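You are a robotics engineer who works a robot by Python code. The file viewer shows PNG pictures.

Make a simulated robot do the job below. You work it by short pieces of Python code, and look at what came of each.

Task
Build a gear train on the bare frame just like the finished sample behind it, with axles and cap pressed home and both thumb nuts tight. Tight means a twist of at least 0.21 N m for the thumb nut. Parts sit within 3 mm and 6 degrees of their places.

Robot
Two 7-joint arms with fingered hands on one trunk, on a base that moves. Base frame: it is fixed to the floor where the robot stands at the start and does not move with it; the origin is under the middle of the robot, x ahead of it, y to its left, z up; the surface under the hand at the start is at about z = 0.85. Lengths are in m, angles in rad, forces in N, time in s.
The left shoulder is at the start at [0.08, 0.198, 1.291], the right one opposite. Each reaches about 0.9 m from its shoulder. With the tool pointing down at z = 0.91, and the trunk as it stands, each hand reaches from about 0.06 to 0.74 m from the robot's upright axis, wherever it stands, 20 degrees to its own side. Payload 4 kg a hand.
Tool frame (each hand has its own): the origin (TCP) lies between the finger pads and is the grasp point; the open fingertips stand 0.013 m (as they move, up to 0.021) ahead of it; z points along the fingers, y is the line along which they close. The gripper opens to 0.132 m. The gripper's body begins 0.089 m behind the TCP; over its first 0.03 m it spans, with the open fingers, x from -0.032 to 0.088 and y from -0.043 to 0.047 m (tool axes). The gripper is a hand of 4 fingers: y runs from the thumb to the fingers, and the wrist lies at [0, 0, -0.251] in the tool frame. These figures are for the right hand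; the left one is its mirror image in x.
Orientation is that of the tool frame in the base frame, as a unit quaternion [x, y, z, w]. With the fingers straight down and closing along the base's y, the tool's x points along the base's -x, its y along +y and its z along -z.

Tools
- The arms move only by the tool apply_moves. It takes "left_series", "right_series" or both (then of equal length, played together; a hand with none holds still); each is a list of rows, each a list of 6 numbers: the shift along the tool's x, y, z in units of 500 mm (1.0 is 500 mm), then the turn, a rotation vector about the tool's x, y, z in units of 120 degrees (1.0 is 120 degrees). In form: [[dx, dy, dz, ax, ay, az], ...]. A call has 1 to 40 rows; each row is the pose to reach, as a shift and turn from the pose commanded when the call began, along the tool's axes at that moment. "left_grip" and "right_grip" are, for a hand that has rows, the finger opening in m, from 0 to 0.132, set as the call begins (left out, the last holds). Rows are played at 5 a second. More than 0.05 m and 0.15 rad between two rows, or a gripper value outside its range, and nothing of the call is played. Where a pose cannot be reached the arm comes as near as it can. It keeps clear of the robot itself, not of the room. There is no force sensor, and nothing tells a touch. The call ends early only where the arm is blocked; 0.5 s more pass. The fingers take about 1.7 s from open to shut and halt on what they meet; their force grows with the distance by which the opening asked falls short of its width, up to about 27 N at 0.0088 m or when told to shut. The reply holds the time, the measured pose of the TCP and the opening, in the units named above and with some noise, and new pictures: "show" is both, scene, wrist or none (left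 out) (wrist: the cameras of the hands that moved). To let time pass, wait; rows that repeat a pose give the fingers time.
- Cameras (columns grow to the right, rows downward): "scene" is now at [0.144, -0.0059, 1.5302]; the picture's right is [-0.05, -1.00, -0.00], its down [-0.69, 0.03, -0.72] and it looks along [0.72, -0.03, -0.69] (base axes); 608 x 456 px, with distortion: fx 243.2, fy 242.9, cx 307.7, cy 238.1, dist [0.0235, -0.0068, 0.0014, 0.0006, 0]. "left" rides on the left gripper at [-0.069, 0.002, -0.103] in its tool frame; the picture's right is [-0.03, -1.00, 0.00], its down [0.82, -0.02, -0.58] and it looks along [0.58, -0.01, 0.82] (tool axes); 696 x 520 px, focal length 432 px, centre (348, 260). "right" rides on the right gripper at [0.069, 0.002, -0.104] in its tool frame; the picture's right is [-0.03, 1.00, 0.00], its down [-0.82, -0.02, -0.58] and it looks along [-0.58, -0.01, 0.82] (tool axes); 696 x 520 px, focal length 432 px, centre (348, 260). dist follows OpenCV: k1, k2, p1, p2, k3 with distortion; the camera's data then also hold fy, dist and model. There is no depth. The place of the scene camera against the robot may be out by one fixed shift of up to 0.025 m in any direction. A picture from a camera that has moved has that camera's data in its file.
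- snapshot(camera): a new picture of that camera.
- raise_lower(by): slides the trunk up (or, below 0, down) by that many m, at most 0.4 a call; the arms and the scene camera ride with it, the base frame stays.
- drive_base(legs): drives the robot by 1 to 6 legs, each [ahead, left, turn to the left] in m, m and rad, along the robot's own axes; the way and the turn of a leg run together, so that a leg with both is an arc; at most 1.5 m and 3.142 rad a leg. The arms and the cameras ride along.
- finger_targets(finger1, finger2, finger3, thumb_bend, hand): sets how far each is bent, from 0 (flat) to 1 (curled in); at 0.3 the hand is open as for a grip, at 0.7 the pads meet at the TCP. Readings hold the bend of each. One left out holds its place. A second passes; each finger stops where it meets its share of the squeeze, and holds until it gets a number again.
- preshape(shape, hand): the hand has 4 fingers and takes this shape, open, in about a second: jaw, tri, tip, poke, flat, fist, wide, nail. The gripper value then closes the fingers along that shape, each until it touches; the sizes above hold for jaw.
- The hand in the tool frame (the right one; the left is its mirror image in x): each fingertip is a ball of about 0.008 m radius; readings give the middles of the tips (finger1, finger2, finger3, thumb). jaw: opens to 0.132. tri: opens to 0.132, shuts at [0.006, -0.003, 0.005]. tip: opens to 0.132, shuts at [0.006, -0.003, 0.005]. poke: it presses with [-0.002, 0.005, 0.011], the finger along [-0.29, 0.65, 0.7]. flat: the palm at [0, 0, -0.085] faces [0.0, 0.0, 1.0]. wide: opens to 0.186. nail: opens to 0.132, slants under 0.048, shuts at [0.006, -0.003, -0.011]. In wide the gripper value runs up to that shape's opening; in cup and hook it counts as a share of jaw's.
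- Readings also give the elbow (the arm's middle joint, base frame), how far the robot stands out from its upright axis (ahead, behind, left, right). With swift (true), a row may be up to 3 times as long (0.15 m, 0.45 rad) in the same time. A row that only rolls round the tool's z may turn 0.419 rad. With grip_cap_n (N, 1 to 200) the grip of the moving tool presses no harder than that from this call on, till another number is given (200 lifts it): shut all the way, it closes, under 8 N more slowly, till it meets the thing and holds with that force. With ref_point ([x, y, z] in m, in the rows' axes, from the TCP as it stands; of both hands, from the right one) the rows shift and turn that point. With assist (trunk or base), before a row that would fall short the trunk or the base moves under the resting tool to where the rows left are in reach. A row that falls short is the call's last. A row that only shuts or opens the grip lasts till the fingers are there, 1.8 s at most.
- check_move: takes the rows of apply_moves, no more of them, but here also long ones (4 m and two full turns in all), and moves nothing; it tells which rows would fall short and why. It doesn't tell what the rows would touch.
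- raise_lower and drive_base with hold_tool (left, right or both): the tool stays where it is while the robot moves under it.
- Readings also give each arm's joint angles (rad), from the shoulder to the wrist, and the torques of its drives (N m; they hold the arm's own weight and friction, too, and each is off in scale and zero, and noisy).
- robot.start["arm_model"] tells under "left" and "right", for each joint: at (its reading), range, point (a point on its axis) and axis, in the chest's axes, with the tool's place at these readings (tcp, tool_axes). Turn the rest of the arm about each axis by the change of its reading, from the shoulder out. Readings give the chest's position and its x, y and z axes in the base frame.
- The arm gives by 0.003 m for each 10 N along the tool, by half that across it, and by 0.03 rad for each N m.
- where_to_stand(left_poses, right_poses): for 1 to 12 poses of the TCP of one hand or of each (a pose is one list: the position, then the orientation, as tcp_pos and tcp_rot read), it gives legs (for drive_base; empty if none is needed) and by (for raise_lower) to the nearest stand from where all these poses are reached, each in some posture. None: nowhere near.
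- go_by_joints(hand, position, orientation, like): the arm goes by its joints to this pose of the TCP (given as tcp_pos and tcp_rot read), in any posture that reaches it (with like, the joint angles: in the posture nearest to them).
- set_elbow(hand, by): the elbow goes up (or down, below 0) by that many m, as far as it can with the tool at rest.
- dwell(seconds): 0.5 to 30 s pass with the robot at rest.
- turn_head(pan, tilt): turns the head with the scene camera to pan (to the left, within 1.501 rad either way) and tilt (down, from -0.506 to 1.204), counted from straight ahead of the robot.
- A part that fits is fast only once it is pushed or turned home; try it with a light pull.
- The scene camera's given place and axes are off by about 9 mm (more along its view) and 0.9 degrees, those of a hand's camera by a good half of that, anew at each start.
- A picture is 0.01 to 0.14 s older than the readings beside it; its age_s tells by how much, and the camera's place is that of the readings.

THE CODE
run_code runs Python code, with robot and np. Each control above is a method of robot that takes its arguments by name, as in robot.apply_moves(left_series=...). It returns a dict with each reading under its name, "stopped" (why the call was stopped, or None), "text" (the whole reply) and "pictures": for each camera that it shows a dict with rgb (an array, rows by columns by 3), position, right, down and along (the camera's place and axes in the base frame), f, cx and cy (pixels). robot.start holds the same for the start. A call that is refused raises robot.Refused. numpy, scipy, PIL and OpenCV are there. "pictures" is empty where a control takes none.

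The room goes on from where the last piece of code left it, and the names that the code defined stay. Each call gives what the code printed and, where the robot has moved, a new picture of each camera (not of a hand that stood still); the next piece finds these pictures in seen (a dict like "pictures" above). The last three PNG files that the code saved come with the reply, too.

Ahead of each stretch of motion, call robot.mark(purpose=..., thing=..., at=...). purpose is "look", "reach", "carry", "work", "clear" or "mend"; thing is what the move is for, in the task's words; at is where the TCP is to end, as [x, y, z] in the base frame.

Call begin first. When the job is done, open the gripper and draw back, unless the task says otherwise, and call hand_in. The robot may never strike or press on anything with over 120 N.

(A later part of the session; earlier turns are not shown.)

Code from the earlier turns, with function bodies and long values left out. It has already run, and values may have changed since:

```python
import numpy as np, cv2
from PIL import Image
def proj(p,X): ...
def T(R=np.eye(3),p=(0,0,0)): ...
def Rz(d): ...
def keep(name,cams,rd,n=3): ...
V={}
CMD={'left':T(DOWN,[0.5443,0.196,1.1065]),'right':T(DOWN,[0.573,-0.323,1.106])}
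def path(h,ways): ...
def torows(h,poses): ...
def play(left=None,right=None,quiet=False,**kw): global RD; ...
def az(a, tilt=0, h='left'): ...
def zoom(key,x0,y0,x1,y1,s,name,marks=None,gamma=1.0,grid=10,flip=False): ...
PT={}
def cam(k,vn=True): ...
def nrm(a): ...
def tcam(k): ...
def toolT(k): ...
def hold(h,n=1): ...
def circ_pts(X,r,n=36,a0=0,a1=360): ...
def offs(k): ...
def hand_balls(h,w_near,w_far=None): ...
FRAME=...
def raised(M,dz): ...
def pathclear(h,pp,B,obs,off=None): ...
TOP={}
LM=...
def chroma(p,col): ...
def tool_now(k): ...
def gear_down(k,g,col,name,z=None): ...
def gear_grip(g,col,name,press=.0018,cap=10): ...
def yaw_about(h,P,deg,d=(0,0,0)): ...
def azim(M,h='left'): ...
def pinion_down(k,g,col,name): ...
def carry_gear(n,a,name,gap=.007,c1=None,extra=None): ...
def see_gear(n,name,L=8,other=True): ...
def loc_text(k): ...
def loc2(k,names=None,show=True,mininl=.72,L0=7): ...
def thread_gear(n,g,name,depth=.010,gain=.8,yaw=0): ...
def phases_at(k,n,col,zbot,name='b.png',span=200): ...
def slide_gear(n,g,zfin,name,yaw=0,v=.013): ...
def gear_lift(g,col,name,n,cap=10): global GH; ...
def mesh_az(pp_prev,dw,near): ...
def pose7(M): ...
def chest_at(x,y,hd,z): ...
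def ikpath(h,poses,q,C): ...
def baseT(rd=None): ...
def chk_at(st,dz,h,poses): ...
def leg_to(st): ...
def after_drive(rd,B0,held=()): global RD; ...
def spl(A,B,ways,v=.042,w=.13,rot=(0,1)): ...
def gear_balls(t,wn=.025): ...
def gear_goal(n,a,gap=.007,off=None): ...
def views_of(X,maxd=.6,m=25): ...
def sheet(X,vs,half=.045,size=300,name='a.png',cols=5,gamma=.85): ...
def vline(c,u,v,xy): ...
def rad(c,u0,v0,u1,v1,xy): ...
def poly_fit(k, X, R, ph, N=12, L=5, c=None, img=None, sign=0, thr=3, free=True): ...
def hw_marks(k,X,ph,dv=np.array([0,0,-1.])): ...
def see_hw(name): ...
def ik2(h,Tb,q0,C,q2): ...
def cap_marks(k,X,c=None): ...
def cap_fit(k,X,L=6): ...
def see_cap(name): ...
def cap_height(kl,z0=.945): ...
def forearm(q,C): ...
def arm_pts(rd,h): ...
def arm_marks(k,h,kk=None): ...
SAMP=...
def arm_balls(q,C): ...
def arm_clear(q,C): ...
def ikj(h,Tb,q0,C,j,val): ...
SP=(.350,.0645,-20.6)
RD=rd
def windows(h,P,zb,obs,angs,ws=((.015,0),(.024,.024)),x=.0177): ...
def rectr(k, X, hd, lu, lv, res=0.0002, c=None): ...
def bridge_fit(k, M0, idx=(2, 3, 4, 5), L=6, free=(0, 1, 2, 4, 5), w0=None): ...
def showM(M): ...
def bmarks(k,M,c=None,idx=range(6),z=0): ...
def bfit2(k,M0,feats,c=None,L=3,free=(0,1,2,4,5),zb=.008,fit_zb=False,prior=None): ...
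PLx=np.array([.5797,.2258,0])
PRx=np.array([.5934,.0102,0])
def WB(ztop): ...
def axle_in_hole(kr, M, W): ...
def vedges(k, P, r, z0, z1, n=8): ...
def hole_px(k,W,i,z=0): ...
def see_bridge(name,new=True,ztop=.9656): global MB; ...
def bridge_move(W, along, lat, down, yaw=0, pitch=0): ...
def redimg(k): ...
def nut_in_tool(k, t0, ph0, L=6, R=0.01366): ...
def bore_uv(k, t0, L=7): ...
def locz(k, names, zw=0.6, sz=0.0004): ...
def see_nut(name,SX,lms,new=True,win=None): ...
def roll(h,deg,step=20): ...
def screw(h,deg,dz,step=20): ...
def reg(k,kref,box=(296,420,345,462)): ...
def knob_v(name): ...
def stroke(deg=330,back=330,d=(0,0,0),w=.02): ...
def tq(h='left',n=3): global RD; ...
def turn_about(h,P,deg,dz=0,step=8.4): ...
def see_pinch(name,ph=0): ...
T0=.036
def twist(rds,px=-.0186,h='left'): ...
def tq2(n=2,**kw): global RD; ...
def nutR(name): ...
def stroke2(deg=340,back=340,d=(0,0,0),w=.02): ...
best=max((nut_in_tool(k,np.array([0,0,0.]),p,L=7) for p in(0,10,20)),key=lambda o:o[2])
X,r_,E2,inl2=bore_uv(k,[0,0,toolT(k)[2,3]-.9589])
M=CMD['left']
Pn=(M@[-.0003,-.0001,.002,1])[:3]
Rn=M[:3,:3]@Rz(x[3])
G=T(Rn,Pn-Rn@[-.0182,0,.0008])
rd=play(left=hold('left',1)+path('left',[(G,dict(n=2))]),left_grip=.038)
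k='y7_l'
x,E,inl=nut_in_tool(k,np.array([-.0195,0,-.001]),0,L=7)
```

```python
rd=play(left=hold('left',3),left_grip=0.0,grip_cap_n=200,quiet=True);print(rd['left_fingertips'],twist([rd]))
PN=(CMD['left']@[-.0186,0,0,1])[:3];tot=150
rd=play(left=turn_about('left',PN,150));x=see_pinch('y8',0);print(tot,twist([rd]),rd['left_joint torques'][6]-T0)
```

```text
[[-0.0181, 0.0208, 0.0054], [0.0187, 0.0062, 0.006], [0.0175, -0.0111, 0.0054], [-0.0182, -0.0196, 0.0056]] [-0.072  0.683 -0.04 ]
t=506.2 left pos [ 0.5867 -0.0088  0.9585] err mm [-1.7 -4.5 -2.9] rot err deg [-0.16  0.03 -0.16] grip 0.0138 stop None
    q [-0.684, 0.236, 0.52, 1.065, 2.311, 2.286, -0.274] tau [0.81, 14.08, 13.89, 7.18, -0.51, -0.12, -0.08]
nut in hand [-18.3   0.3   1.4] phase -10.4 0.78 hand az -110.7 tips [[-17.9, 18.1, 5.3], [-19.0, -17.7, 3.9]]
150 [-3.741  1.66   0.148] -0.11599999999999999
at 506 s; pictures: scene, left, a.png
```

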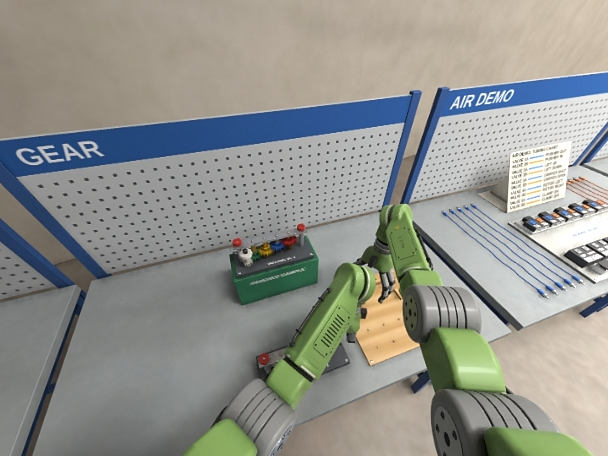

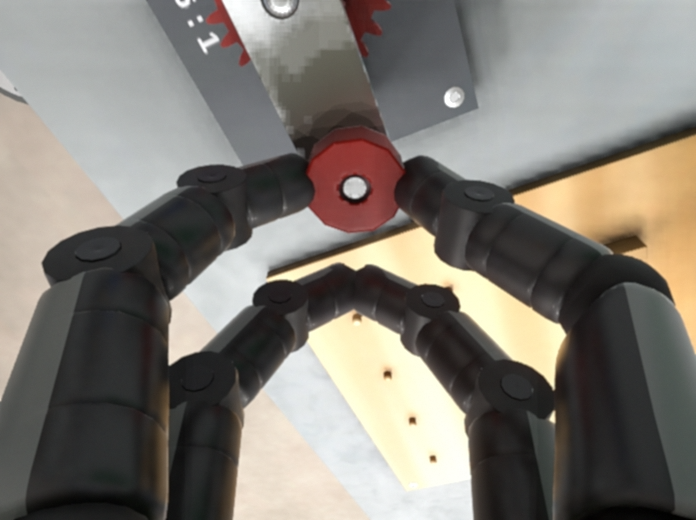

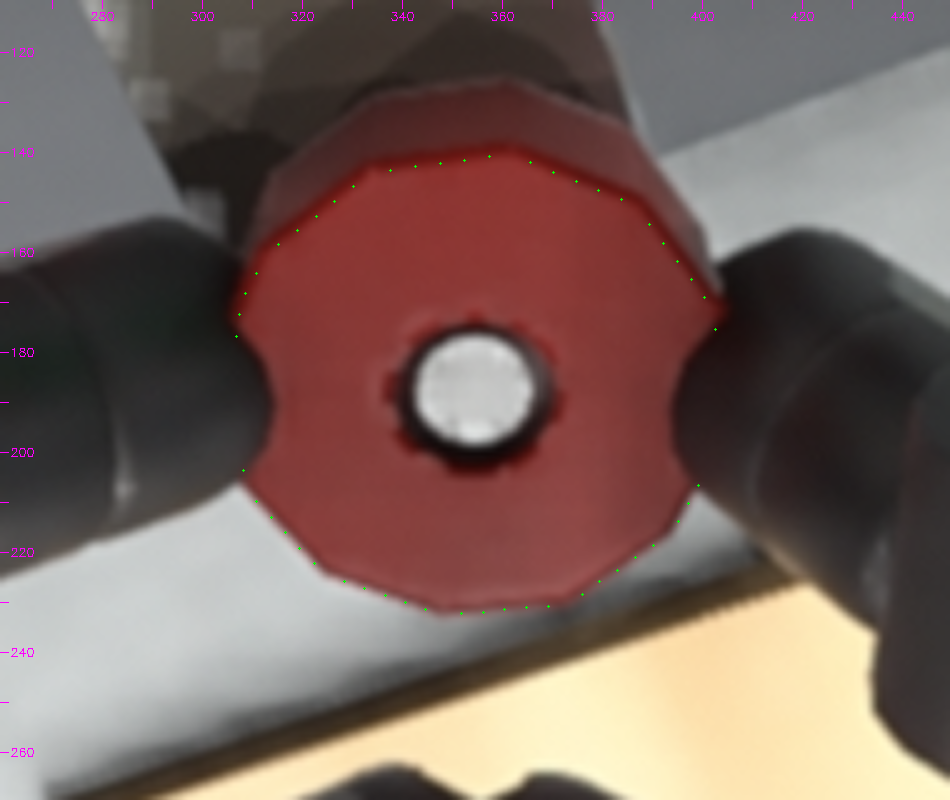

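```python
rd=play(left=turn_about('left',PN,33),quiet=True);tot+=33
x=see_pinch('y9',x[3]-3);print(tot,tq2(n=1),RD['left_tcp_pos'])
```

```text
nut in hand [-19.2   0.1  -0.3] phase -12.3 0.65 hand az -143.0 tips [[-17.9, 18.1, 5.3], [-19.0, -17.7, 3.9]]
183 (array([-4.207,  2.425,  0.252]), [-0.15, -0.19]) [0.5786, -0.0003, 0.9582]
at 508 s; pictures: scene, left, a.png
```

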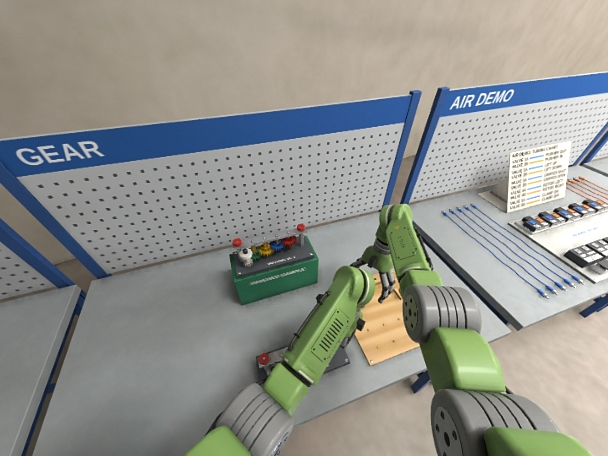

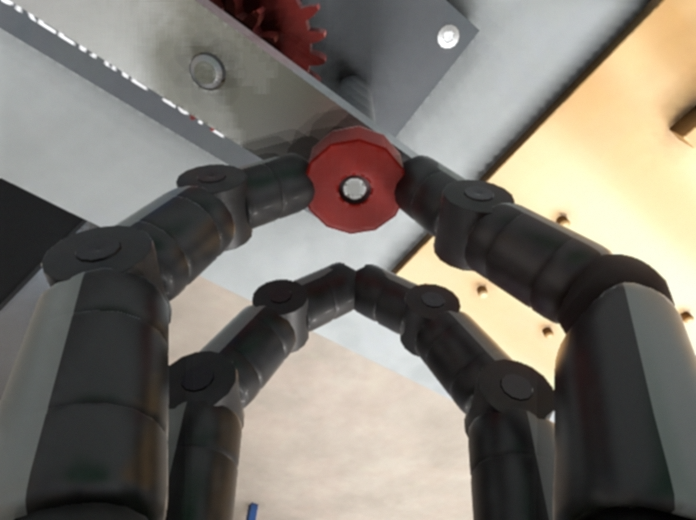

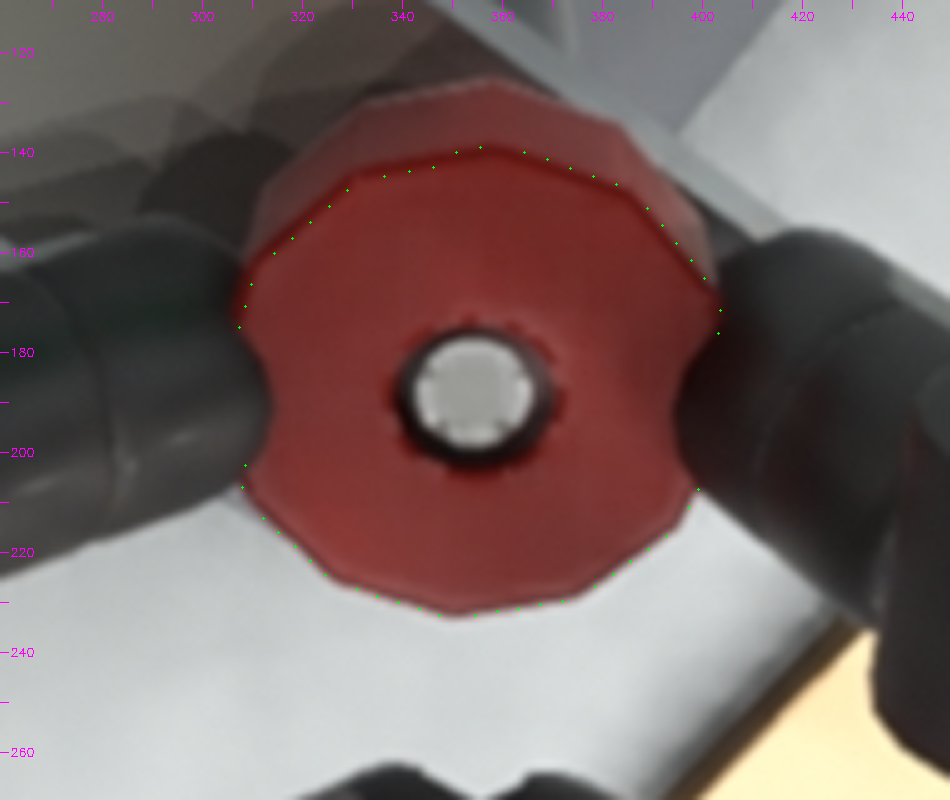

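```python
rd=play(left=turn_about('left',PN,41),quiet=True);tot+=41
x=see_pinch('y10',x[3]-4);print(tot,tq2(n=2),RD['left_tcp_pos'])
```

```text
nut in hand [-19.5   0.1  -0.9] phase -20.2 0.77 hand az 176.3 tips [[-17.9, 18.1, 5.3], [-20.4, -17.4, 5.6]]
224 (array([-1.843,  4.492,  0.428]), [-0.32, -0.3, -0.3]) [0.5765, 0.0118, 0.9588]
at 511 s; pictures: scene, left, a.png
```

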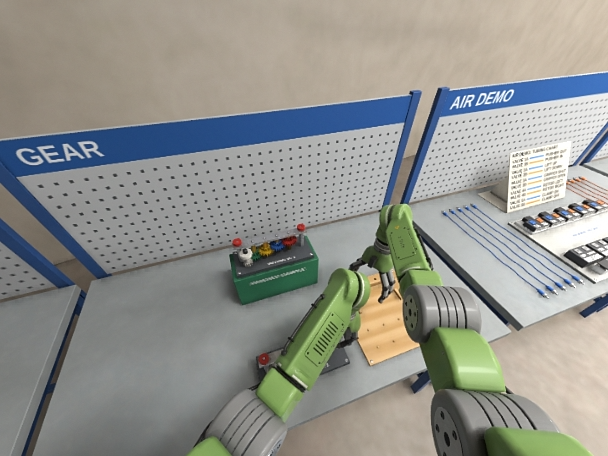

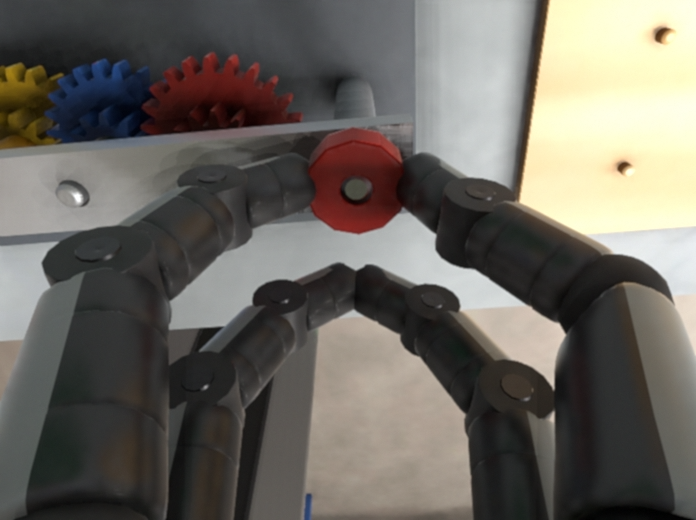

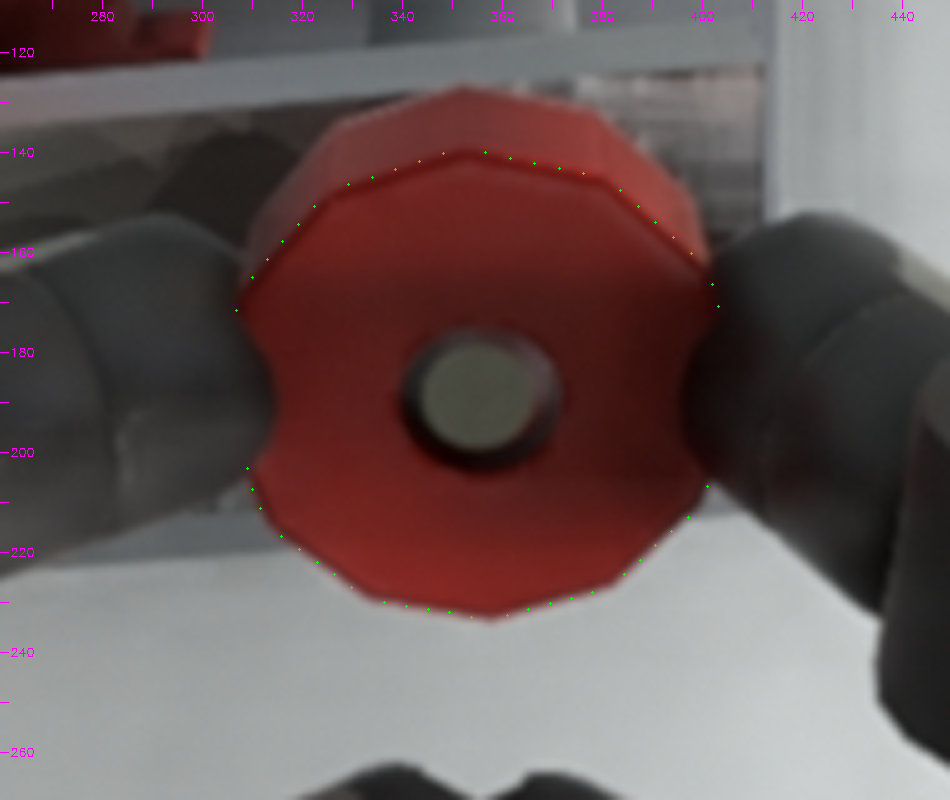

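```python
FRAME['nutR']=(PRx[0],PRx[1],.0137,.9585)
U=raised(CMD['left'],.026);END=T(az(-120,12),[.685,.355,1.0])
pp=spl(U,END,[[.60,.06,1.005],[.65,.22,1.01]],v=.042,w=.135)
print(len(pp),pathclear('left',pp[1:],hand_balls('left',.11),FRAME),[round(azim(p,'left')) for p in pp])
r=robot.check_move(left_series=torows('left',[U]+pp))['text'];print(r[:200])
if 'every row' in r:
    robot.mark(purpose='clear',thing='thumb nut',at=list(END[:3,3]))
    play(left=hold('left',1)+path('left',[(raised(CMD['left'],.008),dict(n=1)),(U,dict(n=1))]),left_grip=.038,quiet=True)
    keep('z0',['left'],RD)
    rd=play(left=pp,left_grip=.11)
    keep('z1',['left','right','scene'],RD)
    i1=zoom('z1_r',240,270,450,500,4,None,gamma=.8);i2=zoom('z1_l',200,230,460,460,4,None,gamma=.8)
    Image.fromarray(np.hstack([i1[::-1,::-1],i2[::-1,::-1]])).save('a.png')
    zoom('z1_s',215,210,365,410,6,'b.png')
```

```text
10 (0.0209, 'H3', 0) [180, -173, -166, -159, -152, -145, -138, -130, -123, -120]
every row is in reach
left fingertips at the last pose, as now bent (base frame): [[0.677, 0.375, 0.991], [0.672, 0.337, 0.998], [0.68, 0.333, 0.999], [0.709, 0.359, 0.99]]
t=515.6 left pos [0.6831 0.352  0.9998] err mm [-1.9 -3.  -0.2] rot err deg [-0.04 -0.09  0.1 ] grip 0.1104 stop None
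    q [0.272, -0.206, 1.056, 1.037, 2.238, 2.642, -1.595] tau [-0.2, 10.95, 13.17, 6.66, 0.26, -0.06, -0.01]
at 516 s; pictures: scene, left, a.png, b.png
```

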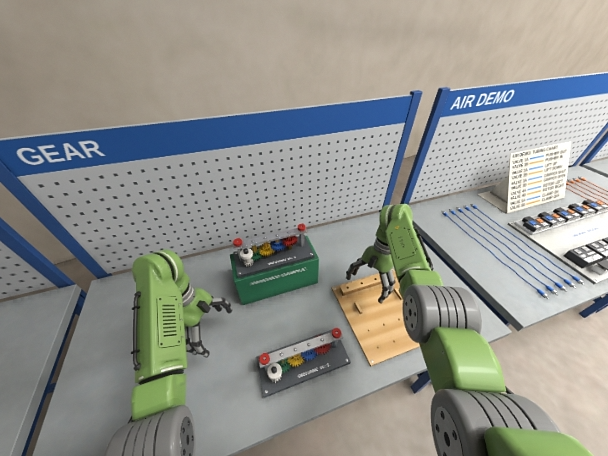

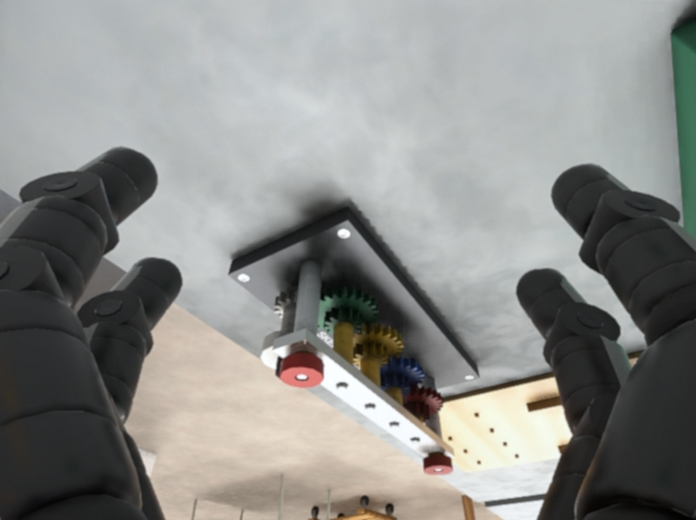

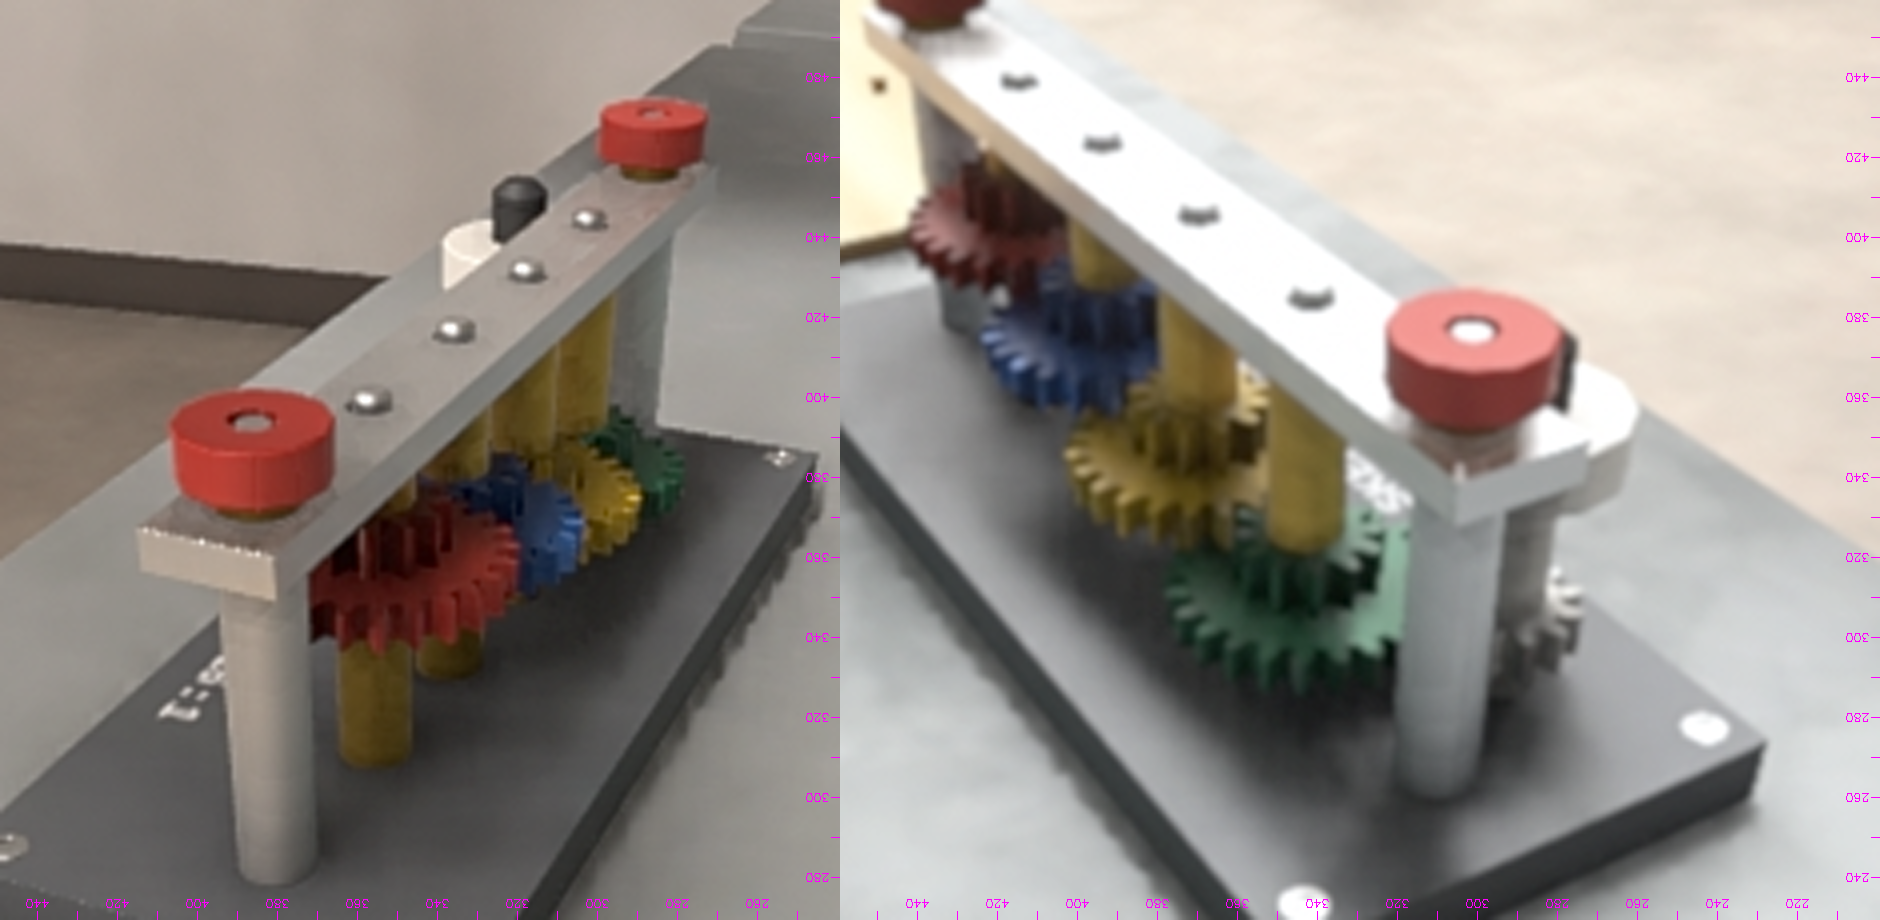

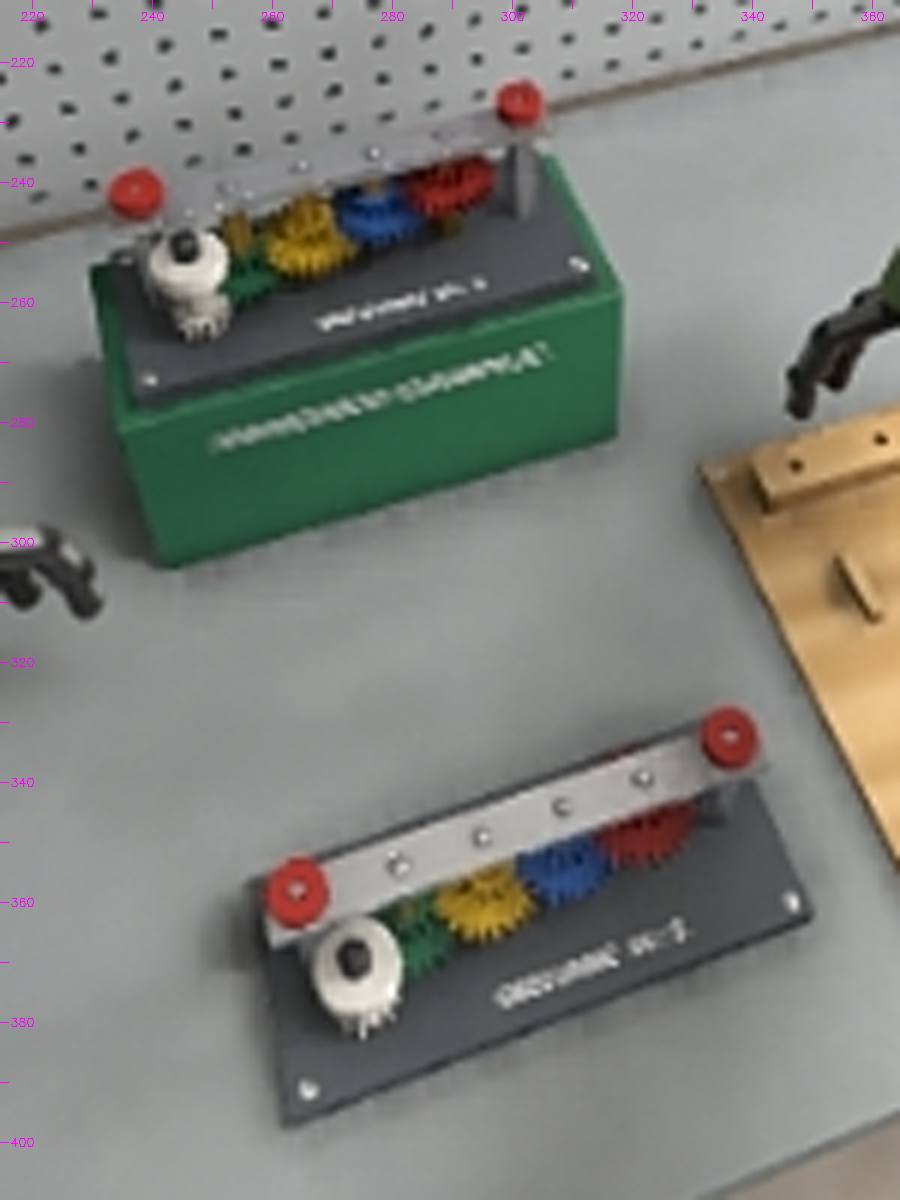

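```python
kr='z1_r';loc2(kr,[m for m in LM if m[0] in 'F'],mininl=.6);cr=cam(kr)
mk=[(bmarks(kr,WB(.9433),c=cr),(0,255,255))]+[(proj(cr,circ_pts(np.r_[P[:2],.9583],.0135,40)),(0,255,0)) for P in(PLx,PRx)]+[(proj(cr,circ_pts(PT['CAP'],.004,14)),(0,255,0))]+[(proj(cr,circ_pts(TOP[n],.0022,10)),(255,0,255)) for n in('H1','H2','H3','H4')]
zoom(kr,262,345,422,485,8,'a.png',marks=mk)
SC=np.array([.915,.14,1.092]);out=[]
for k_ in V:
    try: c=cam(k_)
    except Exception as e: continue
    v=SC-c['position'];z=v@c['along']
    if z>.03:
        u=proj(c,SC)[0]
        if -60<u[0]<V[k_]['rgb'].shape[1]+60 and -30<u[1]<V[k_]['rgb'].shape[0]+30: out.append((round(c['f']/z/1000,2),k_,np.round(u).tolist(),np.round(c['position'],2).tolist()))
print(sorted(out,reverse=True)[:10])
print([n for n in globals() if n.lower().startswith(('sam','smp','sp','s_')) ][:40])
```

```text
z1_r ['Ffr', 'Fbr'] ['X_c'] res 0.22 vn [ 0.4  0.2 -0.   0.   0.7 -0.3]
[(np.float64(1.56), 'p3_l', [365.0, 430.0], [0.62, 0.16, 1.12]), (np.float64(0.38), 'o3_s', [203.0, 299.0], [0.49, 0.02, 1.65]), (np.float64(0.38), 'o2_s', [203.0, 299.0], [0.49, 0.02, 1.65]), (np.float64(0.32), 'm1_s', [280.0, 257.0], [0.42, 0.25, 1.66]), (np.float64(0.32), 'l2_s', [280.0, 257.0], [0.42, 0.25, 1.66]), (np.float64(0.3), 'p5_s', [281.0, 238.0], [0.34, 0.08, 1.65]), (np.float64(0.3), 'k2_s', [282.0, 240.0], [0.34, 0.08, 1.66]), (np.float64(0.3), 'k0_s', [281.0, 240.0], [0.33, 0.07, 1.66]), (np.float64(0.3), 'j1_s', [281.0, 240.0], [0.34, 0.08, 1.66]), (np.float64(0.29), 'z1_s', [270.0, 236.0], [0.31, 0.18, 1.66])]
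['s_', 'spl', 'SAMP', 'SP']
at 516 s; pictures: a.png
```

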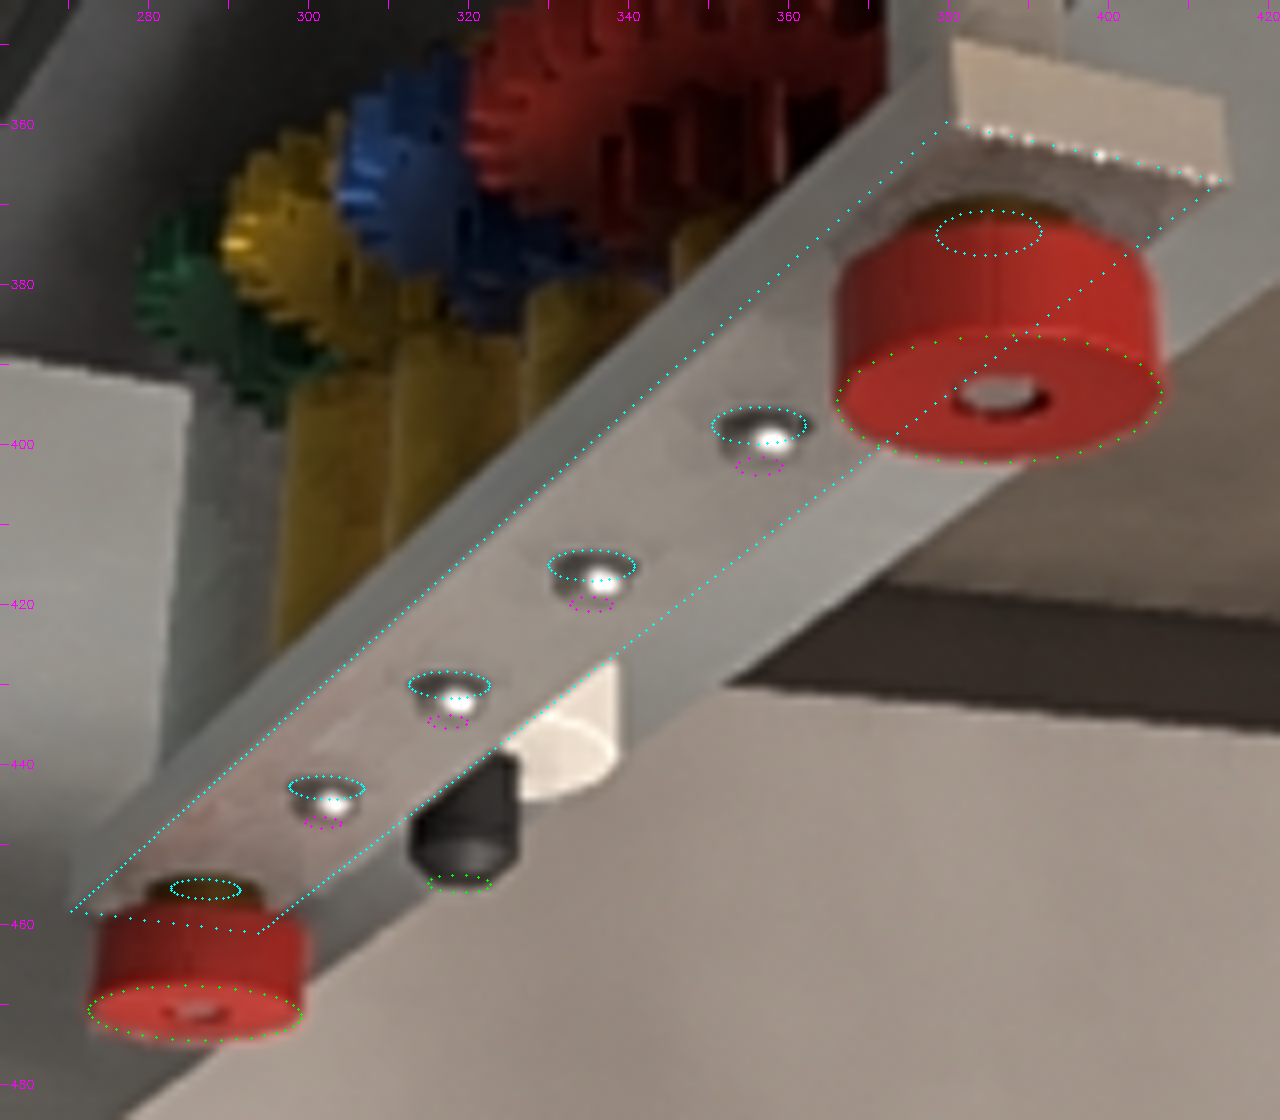

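```python
print(type(SAMP),SAMP if not isinstance(SAMP,np.ndarray) or SAMP.size<60 else SAMP.shape);print(type(SP),SP)
i1=zoom('p3_l',180,330,560,520,4,None)
Image.fromarray(i1[::-1,::-1]).save('a.png')
```

```text
<class 'dict'> {'nutL': (np.float64(0.9057030424531076), np.float64(0.24718843973830817), 0.014, np.float64(1.1072884836369772)), 'nutR': (np.float64(0.9190722797037671), np.float64(0.03149376772557253), 0.014, np.float64(1.1072884836369772)), 'cap': (np.float64(0.8782121381802055), np.float64(0.2280759831757484), 0.0075, np.float64(1.0929884836369772)), 'br0': (np.float64(0.9050345805905746), np.float64(0.257973173338945), 0.0135, np.float64(1.0962884836369773)), 'br1': (np.float64(0.9058085890629812), np.float64(0.24548558706452342), 0.0135, np.float64(1.0962884836369773)), 'br2': (np.float64(0.9065825975353878), np.float64(0.23299800079010188), 0.0135, np.float64(1.0962884836369773)), 'br3': (np.float64(0.9073566060077944), np.float64(0.22051041451568032), 0.0135, np.float64(1.0962884836369773)), 'br4': (np.float64(0.908130614480201), np.float64(0.2080228282412588), 0.0135, np.float64(1.0962884836369773)), 'br5': (np.float64(0.9089046229526077), np.float64(0.19553524196683728), 0.0135, np.float64(1.0962884836369773)), 'br6': (np.float64(0.9096786314250143), np.float64(0.1830476556924157), 0.0135, np.float64(1.0962884836369773)), 'br7': (np.float64(0.9104526398974209), np.float64(0.17056006941799418), 0.0135, np.float64(1.0962884836369773)), 'br8': (np.float64(0.9112266483698275), np.float64(0.15807248314357264), 0.0135, np.float64(1.0962884836369773)), 'br9': (np.float64(0.9120006568422343), np.float64(0.14558489686915113), 0.0135, np.float64(1.0962884836369773)), 'br10': (np.float64(0.9127746653146407), np.float64(0.1330973105947296), 0.0135, np.float64(1.0962884836369773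)), 'br11': (np.float64(0.9135486737870473), np.float64(0.12060972432030803), 0.0135, np.float64(1.0962884836369773)), 'br12': (np.float64(0.9143226822594539), np.float64(0.1081221380458865), 0.0135, np.float64(1.0962884836369773)), 'br13': (np.float64(0.9150966907318605), np.float64(0.09563455177146496), 0.0135, np.float64(1.0962884836369773)), 'br14': (np.float64(0.9158706992042671), np.float64(0.08314696549704342), 0.0135, np.float64(1.0962884836369773)), 'br15': (np.float64(0.9166447076766737), np.float64(0.07065937922262187), 0.0135, np.float64(1.0962884836369773)), 'br16': (np.float64(0.9174187161490803), np.float64(0.058171792948200345), 0.0135, np.float64(1.0962884836369773)), 'br17': (np.float64(0.9181927246214869), np.float64(0.045684206673778815), 0.0135, np.float64(1.0962884836369773)), 'br18': (np.float64(0.9189667330938935), np.float64(0.033196620399357266), 0.0135, np.float64(1.0962884836369773)), 'br19': (np.float64(0.9197407415663001), np.float64(0.020709034124935737), 0.0135, np.float64(1.0962884836369773)), 'g0': (np.float64(0.9087407526652562), np.float64(0.2008542970584443), 0.03, np.float64(1.0442)), 'g1': (np.float64(0.9112131175338891), np.float64(0.15991829873643645), 0.03, np.float64(1.0542000000000002)), 'g2': (np.float64(0.9138479768337211), np.float64(0.11909301757285348), 0.03, np.float64(1.0642)), 'g3': (np.float64(0.9164754025689275), np.float64(0.07823130318321683), 0.03, np.float64(1.0742000000000003))}
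<class 'tuple'> (0.35, 0.0645, -20.6)
at 516 s; pictures: a.png
```

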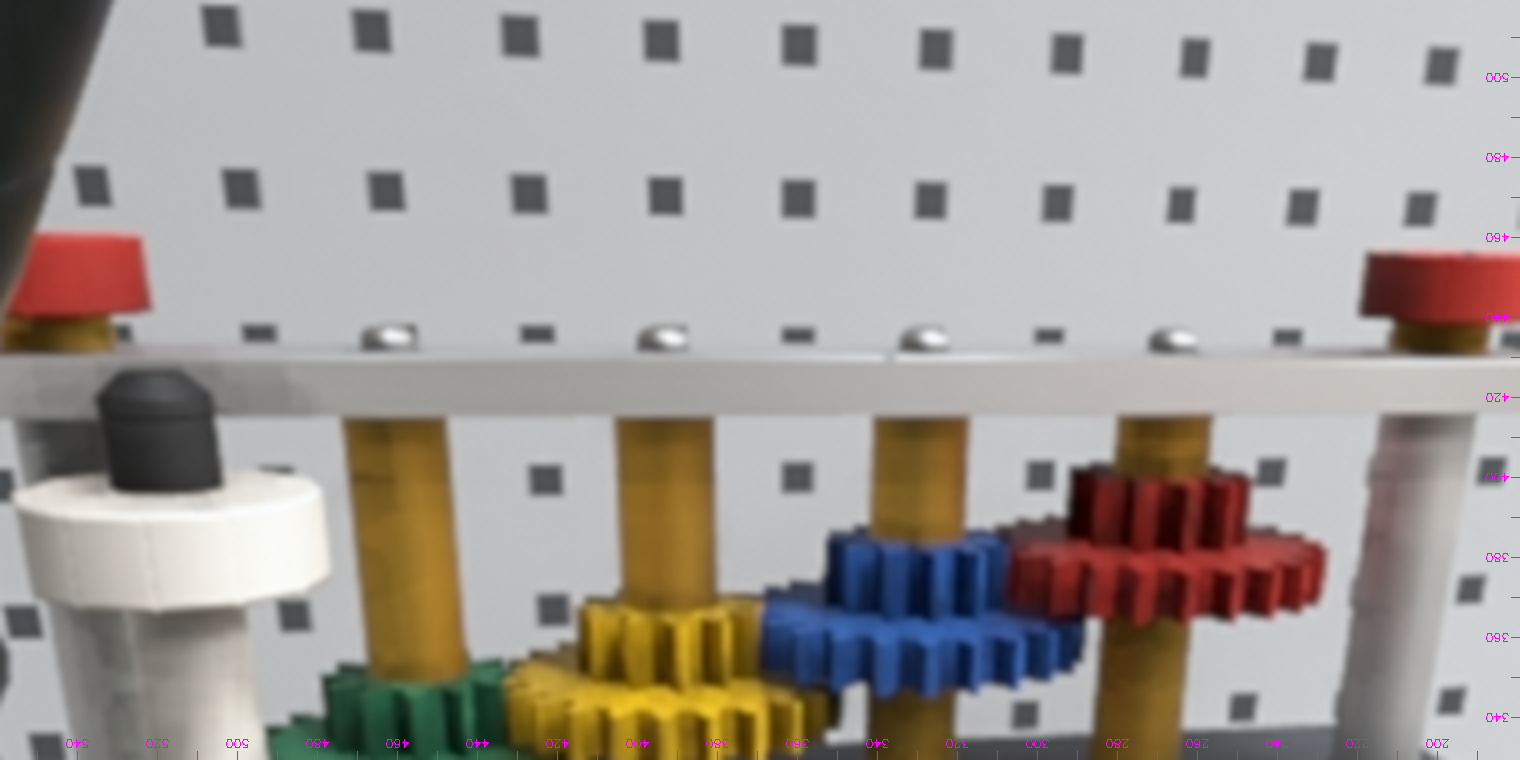

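Request:
hand_in()

```text
Handed in.
```

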